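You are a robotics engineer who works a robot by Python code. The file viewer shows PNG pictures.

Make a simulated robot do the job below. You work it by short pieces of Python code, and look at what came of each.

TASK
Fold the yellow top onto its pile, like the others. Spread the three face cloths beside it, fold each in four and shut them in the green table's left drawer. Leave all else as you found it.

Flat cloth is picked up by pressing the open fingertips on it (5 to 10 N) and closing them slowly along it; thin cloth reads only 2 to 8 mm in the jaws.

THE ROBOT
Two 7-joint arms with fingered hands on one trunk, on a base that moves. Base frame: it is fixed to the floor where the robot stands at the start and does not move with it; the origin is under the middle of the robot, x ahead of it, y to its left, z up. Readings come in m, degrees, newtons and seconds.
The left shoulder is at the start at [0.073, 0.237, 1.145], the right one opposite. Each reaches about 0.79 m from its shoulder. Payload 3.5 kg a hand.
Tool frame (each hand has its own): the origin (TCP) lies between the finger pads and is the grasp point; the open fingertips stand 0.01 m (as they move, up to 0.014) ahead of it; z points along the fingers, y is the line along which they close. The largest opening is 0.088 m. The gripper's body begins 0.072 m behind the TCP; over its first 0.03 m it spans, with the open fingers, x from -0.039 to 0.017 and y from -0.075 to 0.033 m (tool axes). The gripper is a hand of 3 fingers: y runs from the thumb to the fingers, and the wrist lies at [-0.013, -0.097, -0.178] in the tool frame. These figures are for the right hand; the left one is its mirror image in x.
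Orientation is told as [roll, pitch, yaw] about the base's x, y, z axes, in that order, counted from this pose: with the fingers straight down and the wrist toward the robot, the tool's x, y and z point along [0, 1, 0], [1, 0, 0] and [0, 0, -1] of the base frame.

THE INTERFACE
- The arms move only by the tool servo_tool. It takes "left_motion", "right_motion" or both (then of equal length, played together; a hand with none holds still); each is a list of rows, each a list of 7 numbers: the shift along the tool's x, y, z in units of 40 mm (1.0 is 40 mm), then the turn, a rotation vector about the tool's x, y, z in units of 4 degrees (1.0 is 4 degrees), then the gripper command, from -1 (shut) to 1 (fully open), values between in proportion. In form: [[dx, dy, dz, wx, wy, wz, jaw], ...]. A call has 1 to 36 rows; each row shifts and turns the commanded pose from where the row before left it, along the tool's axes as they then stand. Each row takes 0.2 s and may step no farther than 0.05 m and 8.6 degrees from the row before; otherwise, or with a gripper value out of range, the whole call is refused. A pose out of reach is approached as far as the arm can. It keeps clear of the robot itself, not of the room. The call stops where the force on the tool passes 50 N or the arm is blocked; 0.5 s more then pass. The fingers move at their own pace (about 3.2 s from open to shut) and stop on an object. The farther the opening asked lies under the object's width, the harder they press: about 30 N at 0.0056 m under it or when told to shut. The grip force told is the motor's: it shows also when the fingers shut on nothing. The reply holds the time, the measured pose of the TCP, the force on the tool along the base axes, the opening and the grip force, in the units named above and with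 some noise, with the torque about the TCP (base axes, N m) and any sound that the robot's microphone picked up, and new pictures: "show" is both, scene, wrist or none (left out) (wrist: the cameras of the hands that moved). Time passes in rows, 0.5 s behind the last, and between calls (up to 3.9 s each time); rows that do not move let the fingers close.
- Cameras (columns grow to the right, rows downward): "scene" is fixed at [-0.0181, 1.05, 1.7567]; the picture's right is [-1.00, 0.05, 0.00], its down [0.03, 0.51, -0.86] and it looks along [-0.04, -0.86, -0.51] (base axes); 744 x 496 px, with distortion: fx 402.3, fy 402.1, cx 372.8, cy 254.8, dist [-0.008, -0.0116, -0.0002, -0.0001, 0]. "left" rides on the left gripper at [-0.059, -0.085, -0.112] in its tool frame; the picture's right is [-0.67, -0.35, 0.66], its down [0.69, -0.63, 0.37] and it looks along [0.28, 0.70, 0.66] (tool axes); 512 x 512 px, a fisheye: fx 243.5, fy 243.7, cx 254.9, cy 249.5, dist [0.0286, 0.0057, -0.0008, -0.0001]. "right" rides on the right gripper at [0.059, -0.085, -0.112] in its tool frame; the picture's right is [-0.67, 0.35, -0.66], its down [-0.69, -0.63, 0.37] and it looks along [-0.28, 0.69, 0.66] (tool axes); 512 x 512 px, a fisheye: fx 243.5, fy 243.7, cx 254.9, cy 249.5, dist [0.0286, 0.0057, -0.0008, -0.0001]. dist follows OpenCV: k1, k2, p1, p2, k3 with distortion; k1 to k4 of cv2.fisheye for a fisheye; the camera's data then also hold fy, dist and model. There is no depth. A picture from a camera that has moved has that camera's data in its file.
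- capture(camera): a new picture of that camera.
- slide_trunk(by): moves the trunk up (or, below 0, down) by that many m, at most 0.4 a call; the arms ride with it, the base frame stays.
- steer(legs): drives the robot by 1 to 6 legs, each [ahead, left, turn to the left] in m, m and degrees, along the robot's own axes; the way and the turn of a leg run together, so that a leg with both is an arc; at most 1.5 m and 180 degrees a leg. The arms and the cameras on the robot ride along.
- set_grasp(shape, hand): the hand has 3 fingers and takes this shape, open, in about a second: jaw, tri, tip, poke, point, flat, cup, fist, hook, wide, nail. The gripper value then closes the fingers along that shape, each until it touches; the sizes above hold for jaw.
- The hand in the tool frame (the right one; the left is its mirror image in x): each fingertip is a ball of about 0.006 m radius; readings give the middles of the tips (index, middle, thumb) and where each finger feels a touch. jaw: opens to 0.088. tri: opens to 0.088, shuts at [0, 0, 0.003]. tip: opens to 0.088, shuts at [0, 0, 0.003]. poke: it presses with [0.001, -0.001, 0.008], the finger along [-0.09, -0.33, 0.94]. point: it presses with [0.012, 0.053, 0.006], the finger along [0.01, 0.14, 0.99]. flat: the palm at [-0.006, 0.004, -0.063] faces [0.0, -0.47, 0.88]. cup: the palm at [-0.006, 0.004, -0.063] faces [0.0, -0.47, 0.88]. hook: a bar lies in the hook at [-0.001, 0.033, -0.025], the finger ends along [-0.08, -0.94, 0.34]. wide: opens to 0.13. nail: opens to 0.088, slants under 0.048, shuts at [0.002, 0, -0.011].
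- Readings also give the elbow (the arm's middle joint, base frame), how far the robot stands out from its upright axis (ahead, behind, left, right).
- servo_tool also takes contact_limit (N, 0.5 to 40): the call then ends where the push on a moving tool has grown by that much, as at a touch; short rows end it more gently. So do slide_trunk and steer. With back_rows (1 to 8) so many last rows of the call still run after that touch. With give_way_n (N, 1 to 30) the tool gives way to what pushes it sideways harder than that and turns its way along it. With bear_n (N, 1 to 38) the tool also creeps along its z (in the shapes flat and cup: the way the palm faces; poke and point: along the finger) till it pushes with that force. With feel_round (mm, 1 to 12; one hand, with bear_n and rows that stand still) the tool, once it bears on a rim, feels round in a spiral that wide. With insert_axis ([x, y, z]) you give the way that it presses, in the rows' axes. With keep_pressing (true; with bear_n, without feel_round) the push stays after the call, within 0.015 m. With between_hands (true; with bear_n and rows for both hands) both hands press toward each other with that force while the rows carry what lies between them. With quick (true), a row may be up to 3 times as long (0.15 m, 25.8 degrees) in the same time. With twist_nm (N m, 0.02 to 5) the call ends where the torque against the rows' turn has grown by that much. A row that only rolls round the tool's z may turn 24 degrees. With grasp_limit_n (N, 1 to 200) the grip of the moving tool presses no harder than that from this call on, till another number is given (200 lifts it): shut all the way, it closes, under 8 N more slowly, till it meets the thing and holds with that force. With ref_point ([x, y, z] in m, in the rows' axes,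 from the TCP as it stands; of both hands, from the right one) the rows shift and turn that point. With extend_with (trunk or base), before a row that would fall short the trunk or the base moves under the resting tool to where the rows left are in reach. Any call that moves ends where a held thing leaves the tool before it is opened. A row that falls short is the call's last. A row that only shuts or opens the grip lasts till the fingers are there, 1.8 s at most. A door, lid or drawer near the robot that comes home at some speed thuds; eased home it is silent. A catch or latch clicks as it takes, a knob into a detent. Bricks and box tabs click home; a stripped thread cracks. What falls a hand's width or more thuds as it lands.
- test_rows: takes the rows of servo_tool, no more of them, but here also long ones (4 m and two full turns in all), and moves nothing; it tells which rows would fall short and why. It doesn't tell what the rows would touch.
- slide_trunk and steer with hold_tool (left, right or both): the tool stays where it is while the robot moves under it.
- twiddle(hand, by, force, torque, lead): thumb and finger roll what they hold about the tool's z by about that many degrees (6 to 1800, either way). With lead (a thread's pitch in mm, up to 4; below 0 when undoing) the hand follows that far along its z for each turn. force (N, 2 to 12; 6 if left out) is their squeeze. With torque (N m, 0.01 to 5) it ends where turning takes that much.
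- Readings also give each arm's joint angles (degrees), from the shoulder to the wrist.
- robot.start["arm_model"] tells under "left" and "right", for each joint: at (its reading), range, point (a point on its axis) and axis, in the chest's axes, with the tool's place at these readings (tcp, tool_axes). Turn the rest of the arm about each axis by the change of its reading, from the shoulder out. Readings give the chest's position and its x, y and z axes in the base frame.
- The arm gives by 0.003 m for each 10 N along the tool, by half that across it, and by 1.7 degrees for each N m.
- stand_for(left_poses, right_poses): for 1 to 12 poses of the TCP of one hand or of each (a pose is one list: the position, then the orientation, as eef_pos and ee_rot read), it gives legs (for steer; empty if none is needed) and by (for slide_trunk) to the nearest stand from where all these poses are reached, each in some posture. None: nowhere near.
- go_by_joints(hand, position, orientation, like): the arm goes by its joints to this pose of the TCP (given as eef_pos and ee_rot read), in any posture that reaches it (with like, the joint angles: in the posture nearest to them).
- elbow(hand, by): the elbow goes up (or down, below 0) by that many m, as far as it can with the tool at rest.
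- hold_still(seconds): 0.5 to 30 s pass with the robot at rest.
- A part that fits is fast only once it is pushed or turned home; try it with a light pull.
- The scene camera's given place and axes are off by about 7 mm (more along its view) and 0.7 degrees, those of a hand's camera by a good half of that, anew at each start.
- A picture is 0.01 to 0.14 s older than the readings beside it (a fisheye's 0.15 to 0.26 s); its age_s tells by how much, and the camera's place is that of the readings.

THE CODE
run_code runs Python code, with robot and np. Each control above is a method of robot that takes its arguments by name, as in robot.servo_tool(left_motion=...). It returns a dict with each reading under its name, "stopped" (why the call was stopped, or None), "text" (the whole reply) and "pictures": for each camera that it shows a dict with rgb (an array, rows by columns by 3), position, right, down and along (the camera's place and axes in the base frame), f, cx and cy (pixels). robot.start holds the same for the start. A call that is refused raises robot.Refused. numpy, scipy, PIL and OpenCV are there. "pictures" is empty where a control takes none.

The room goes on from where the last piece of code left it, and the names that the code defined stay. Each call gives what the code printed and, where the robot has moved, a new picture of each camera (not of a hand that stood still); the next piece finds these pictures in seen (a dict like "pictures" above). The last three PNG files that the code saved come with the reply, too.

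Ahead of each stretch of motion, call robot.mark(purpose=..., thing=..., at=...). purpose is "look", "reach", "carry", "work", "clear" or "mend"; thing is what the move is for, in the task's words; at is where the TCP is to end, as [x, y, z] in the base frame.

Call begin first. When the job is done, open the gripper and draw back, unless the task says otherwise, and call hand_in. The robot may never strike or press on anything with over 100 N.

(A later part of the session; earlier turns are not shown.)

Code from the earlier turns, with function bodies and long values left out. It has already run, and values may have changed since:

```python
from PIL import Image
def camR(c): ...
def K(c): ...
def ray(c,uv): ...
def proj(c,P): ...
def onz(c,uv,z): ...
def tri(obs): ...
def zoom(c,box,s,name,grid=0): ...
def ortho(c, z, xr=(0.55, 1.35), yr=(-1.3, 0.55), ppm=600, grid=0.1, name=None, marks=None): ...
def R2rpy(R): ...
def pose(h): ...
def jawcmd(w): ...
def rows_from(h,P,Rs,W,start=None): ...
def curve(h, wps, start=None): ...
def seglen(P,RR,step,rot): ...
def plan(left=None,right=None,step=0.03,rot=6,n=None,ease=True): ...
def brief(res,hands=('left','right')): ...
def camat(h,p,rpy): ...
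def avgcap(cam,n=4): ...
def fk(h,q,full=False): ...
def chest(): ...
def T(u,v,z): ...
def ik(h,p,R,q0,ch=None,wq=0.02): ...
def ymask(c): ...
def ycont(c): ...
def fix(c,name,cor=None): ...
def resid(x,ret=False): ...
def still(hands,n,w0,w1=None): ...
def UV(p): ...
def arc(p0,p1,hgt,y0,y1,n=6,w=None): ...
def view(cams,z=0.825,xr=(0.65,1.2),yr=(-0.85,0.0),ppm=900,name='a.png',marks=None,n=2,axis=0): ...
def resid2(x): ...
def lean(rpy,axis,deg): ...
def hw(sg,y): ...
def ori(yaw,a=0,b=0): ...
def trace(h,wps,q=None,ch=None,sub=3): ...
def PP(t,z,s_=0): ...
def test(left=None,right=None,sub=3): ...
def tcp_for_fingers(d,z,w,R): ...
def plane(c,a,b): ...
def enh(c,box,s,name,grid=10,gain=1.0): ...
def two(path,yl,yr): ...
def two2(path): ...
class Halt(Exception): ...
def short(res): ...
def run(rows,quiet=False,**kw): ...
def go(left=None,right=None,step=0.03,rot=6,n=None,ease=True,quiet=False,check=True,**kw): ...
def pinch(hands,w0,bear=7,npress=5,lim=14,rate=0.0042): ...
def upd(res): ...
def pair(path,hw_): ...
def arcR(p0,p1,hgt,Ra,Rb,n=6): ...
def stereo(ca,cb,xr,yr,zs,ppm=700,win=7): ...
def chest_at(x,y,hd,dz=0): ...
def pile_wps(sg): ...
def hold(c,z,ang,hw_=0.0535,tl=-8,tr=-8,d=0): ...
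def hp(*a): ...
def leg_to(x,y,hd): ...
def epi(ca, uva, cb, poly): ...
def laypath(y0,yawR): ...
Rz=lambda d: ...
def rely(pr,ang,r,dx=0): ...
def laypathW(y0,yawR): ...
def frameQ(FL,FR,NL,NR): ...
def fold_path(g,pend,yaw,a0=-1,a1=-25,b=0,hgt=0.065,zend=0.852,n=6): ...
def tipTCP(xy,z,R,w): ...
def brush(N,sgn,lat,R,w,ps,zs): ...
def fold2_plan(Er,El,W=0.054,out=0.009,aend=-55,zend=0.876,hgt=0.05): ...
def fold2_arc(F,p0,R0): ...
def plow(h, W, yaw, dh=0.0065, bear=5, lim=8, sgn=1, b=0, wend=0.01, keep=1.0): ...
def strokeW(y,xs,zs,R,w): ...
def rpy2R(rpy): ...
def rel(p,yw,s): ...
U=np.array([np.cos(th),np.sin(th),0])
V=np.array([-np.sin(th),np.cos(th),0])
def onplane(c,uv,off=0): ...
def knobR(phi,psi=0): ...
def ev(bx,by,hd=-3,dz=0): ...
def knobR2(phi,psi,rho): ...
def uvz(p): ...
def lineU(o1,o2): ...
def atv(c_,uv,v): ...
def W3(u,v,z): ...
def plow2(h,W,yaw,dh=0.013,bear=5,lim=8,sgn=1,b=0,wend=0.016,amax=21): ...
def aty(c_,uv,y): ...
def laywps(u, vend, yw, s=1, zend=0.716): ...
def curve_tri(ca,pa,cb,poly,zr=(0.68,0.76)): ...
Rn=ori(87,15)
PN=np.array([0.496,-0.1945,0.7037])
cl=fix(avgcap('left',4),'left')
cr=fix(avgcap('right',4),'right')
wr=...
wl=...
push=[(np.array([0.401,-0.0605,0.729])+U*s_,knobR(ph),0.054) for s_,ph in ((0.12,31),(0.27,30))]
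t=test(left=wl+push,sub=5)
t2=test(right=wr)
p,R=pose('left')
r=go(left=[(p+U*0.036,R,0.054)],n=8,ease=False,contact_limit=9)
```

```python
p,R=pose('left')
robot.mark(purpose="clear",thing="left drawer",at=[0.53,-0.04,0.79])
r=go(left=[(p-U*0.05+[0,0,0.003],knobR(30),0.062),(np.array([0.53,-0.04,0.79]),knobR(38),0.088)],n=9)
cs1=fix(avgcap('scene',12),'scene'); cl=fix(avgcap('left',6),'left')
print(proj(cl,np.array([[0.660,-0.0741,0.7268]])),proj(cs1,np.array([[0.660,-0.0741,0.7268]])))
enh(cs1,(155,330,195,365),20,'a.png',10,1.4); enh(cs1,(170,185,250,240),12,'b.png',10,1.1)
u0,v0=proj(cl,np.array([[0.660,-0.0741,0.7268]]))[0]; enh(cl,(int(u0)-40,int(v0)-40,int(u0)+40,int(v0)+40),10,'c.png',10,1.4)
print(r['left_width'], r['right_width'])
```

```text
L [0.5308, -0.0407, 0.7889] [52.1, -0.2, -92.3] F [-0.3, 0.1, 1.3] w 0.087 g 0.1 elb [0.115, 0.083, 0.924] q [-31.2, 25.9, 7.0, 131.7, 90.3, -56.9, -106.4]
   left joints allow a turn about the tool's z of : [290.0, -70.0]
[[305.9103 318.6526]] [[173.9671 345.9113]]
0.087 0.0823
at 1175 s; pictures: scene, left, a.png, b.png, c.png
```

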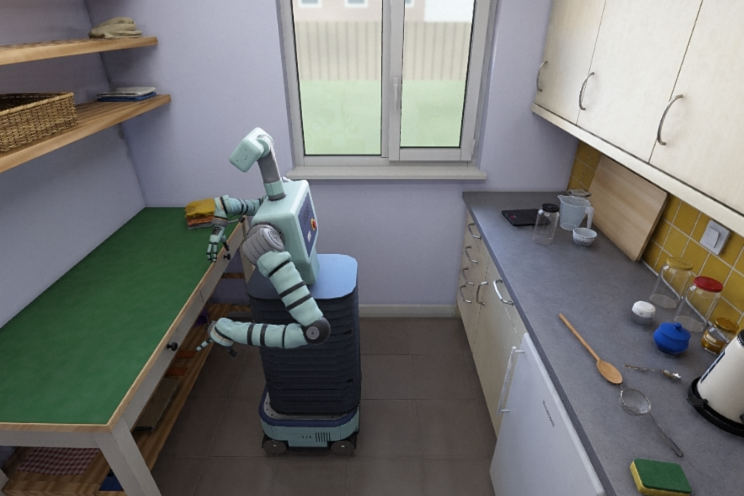

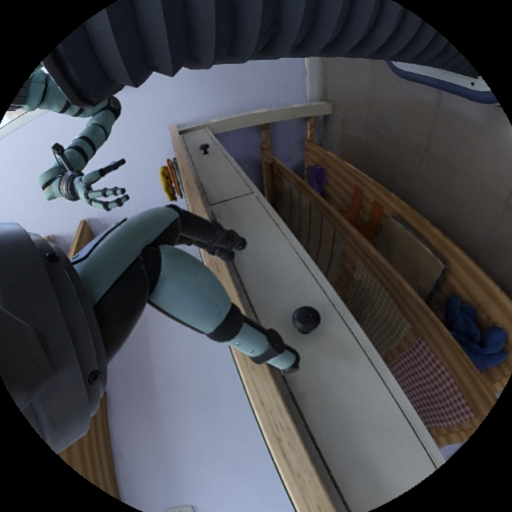

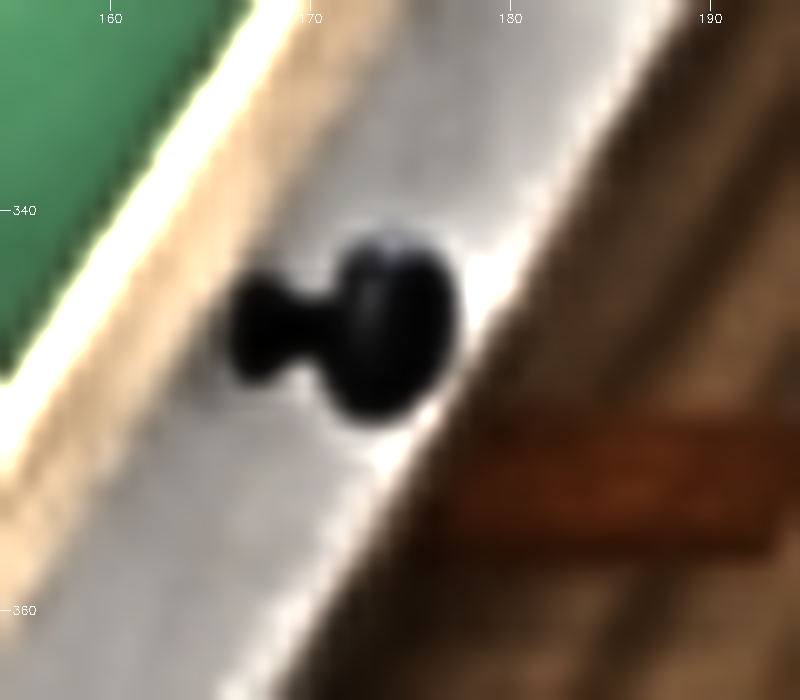

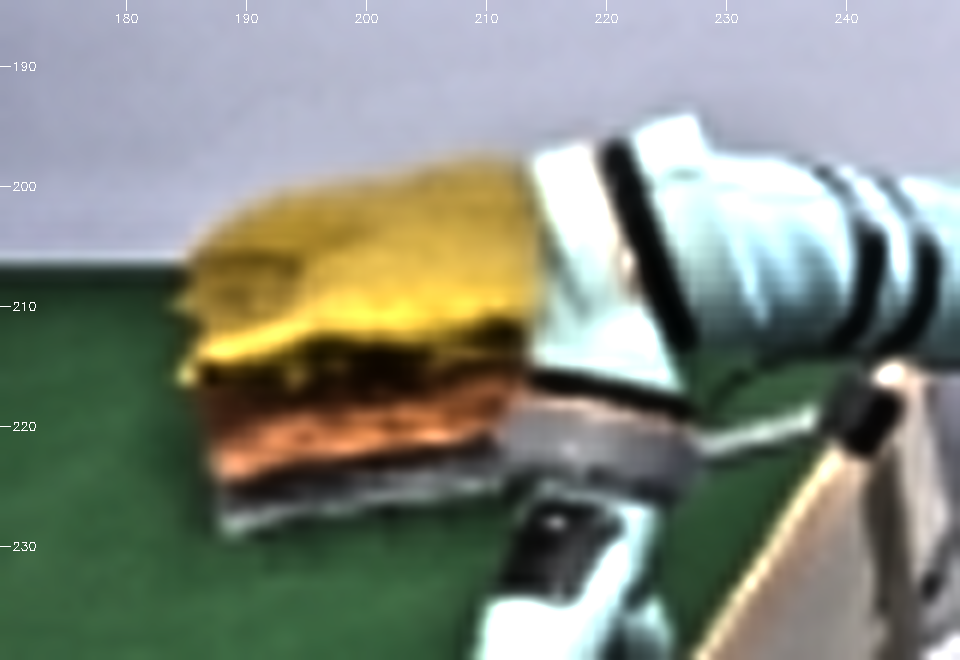

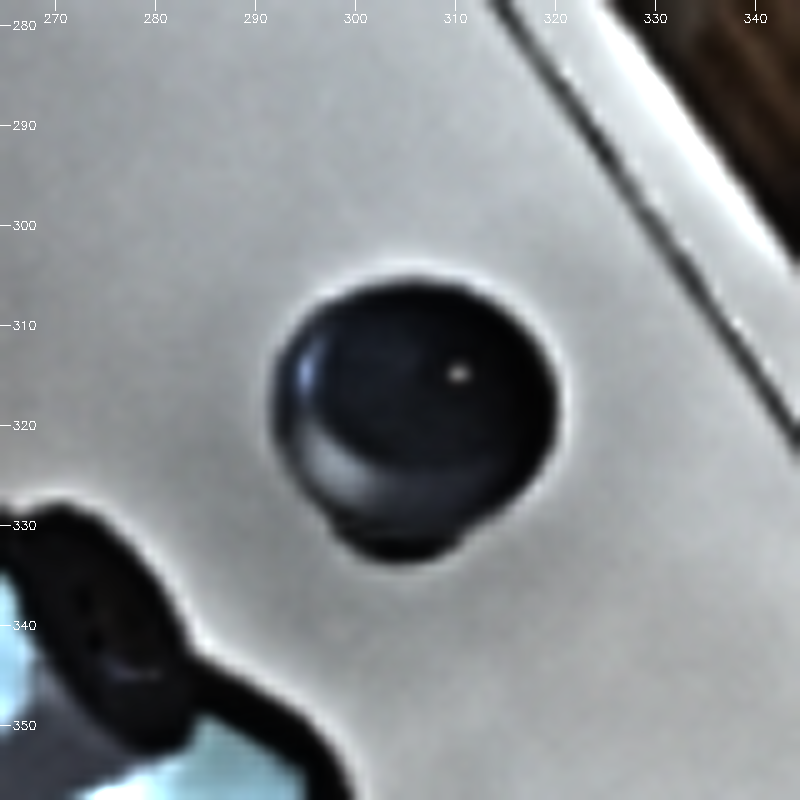

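Request:
hand_in()

```text
Handed in.
```

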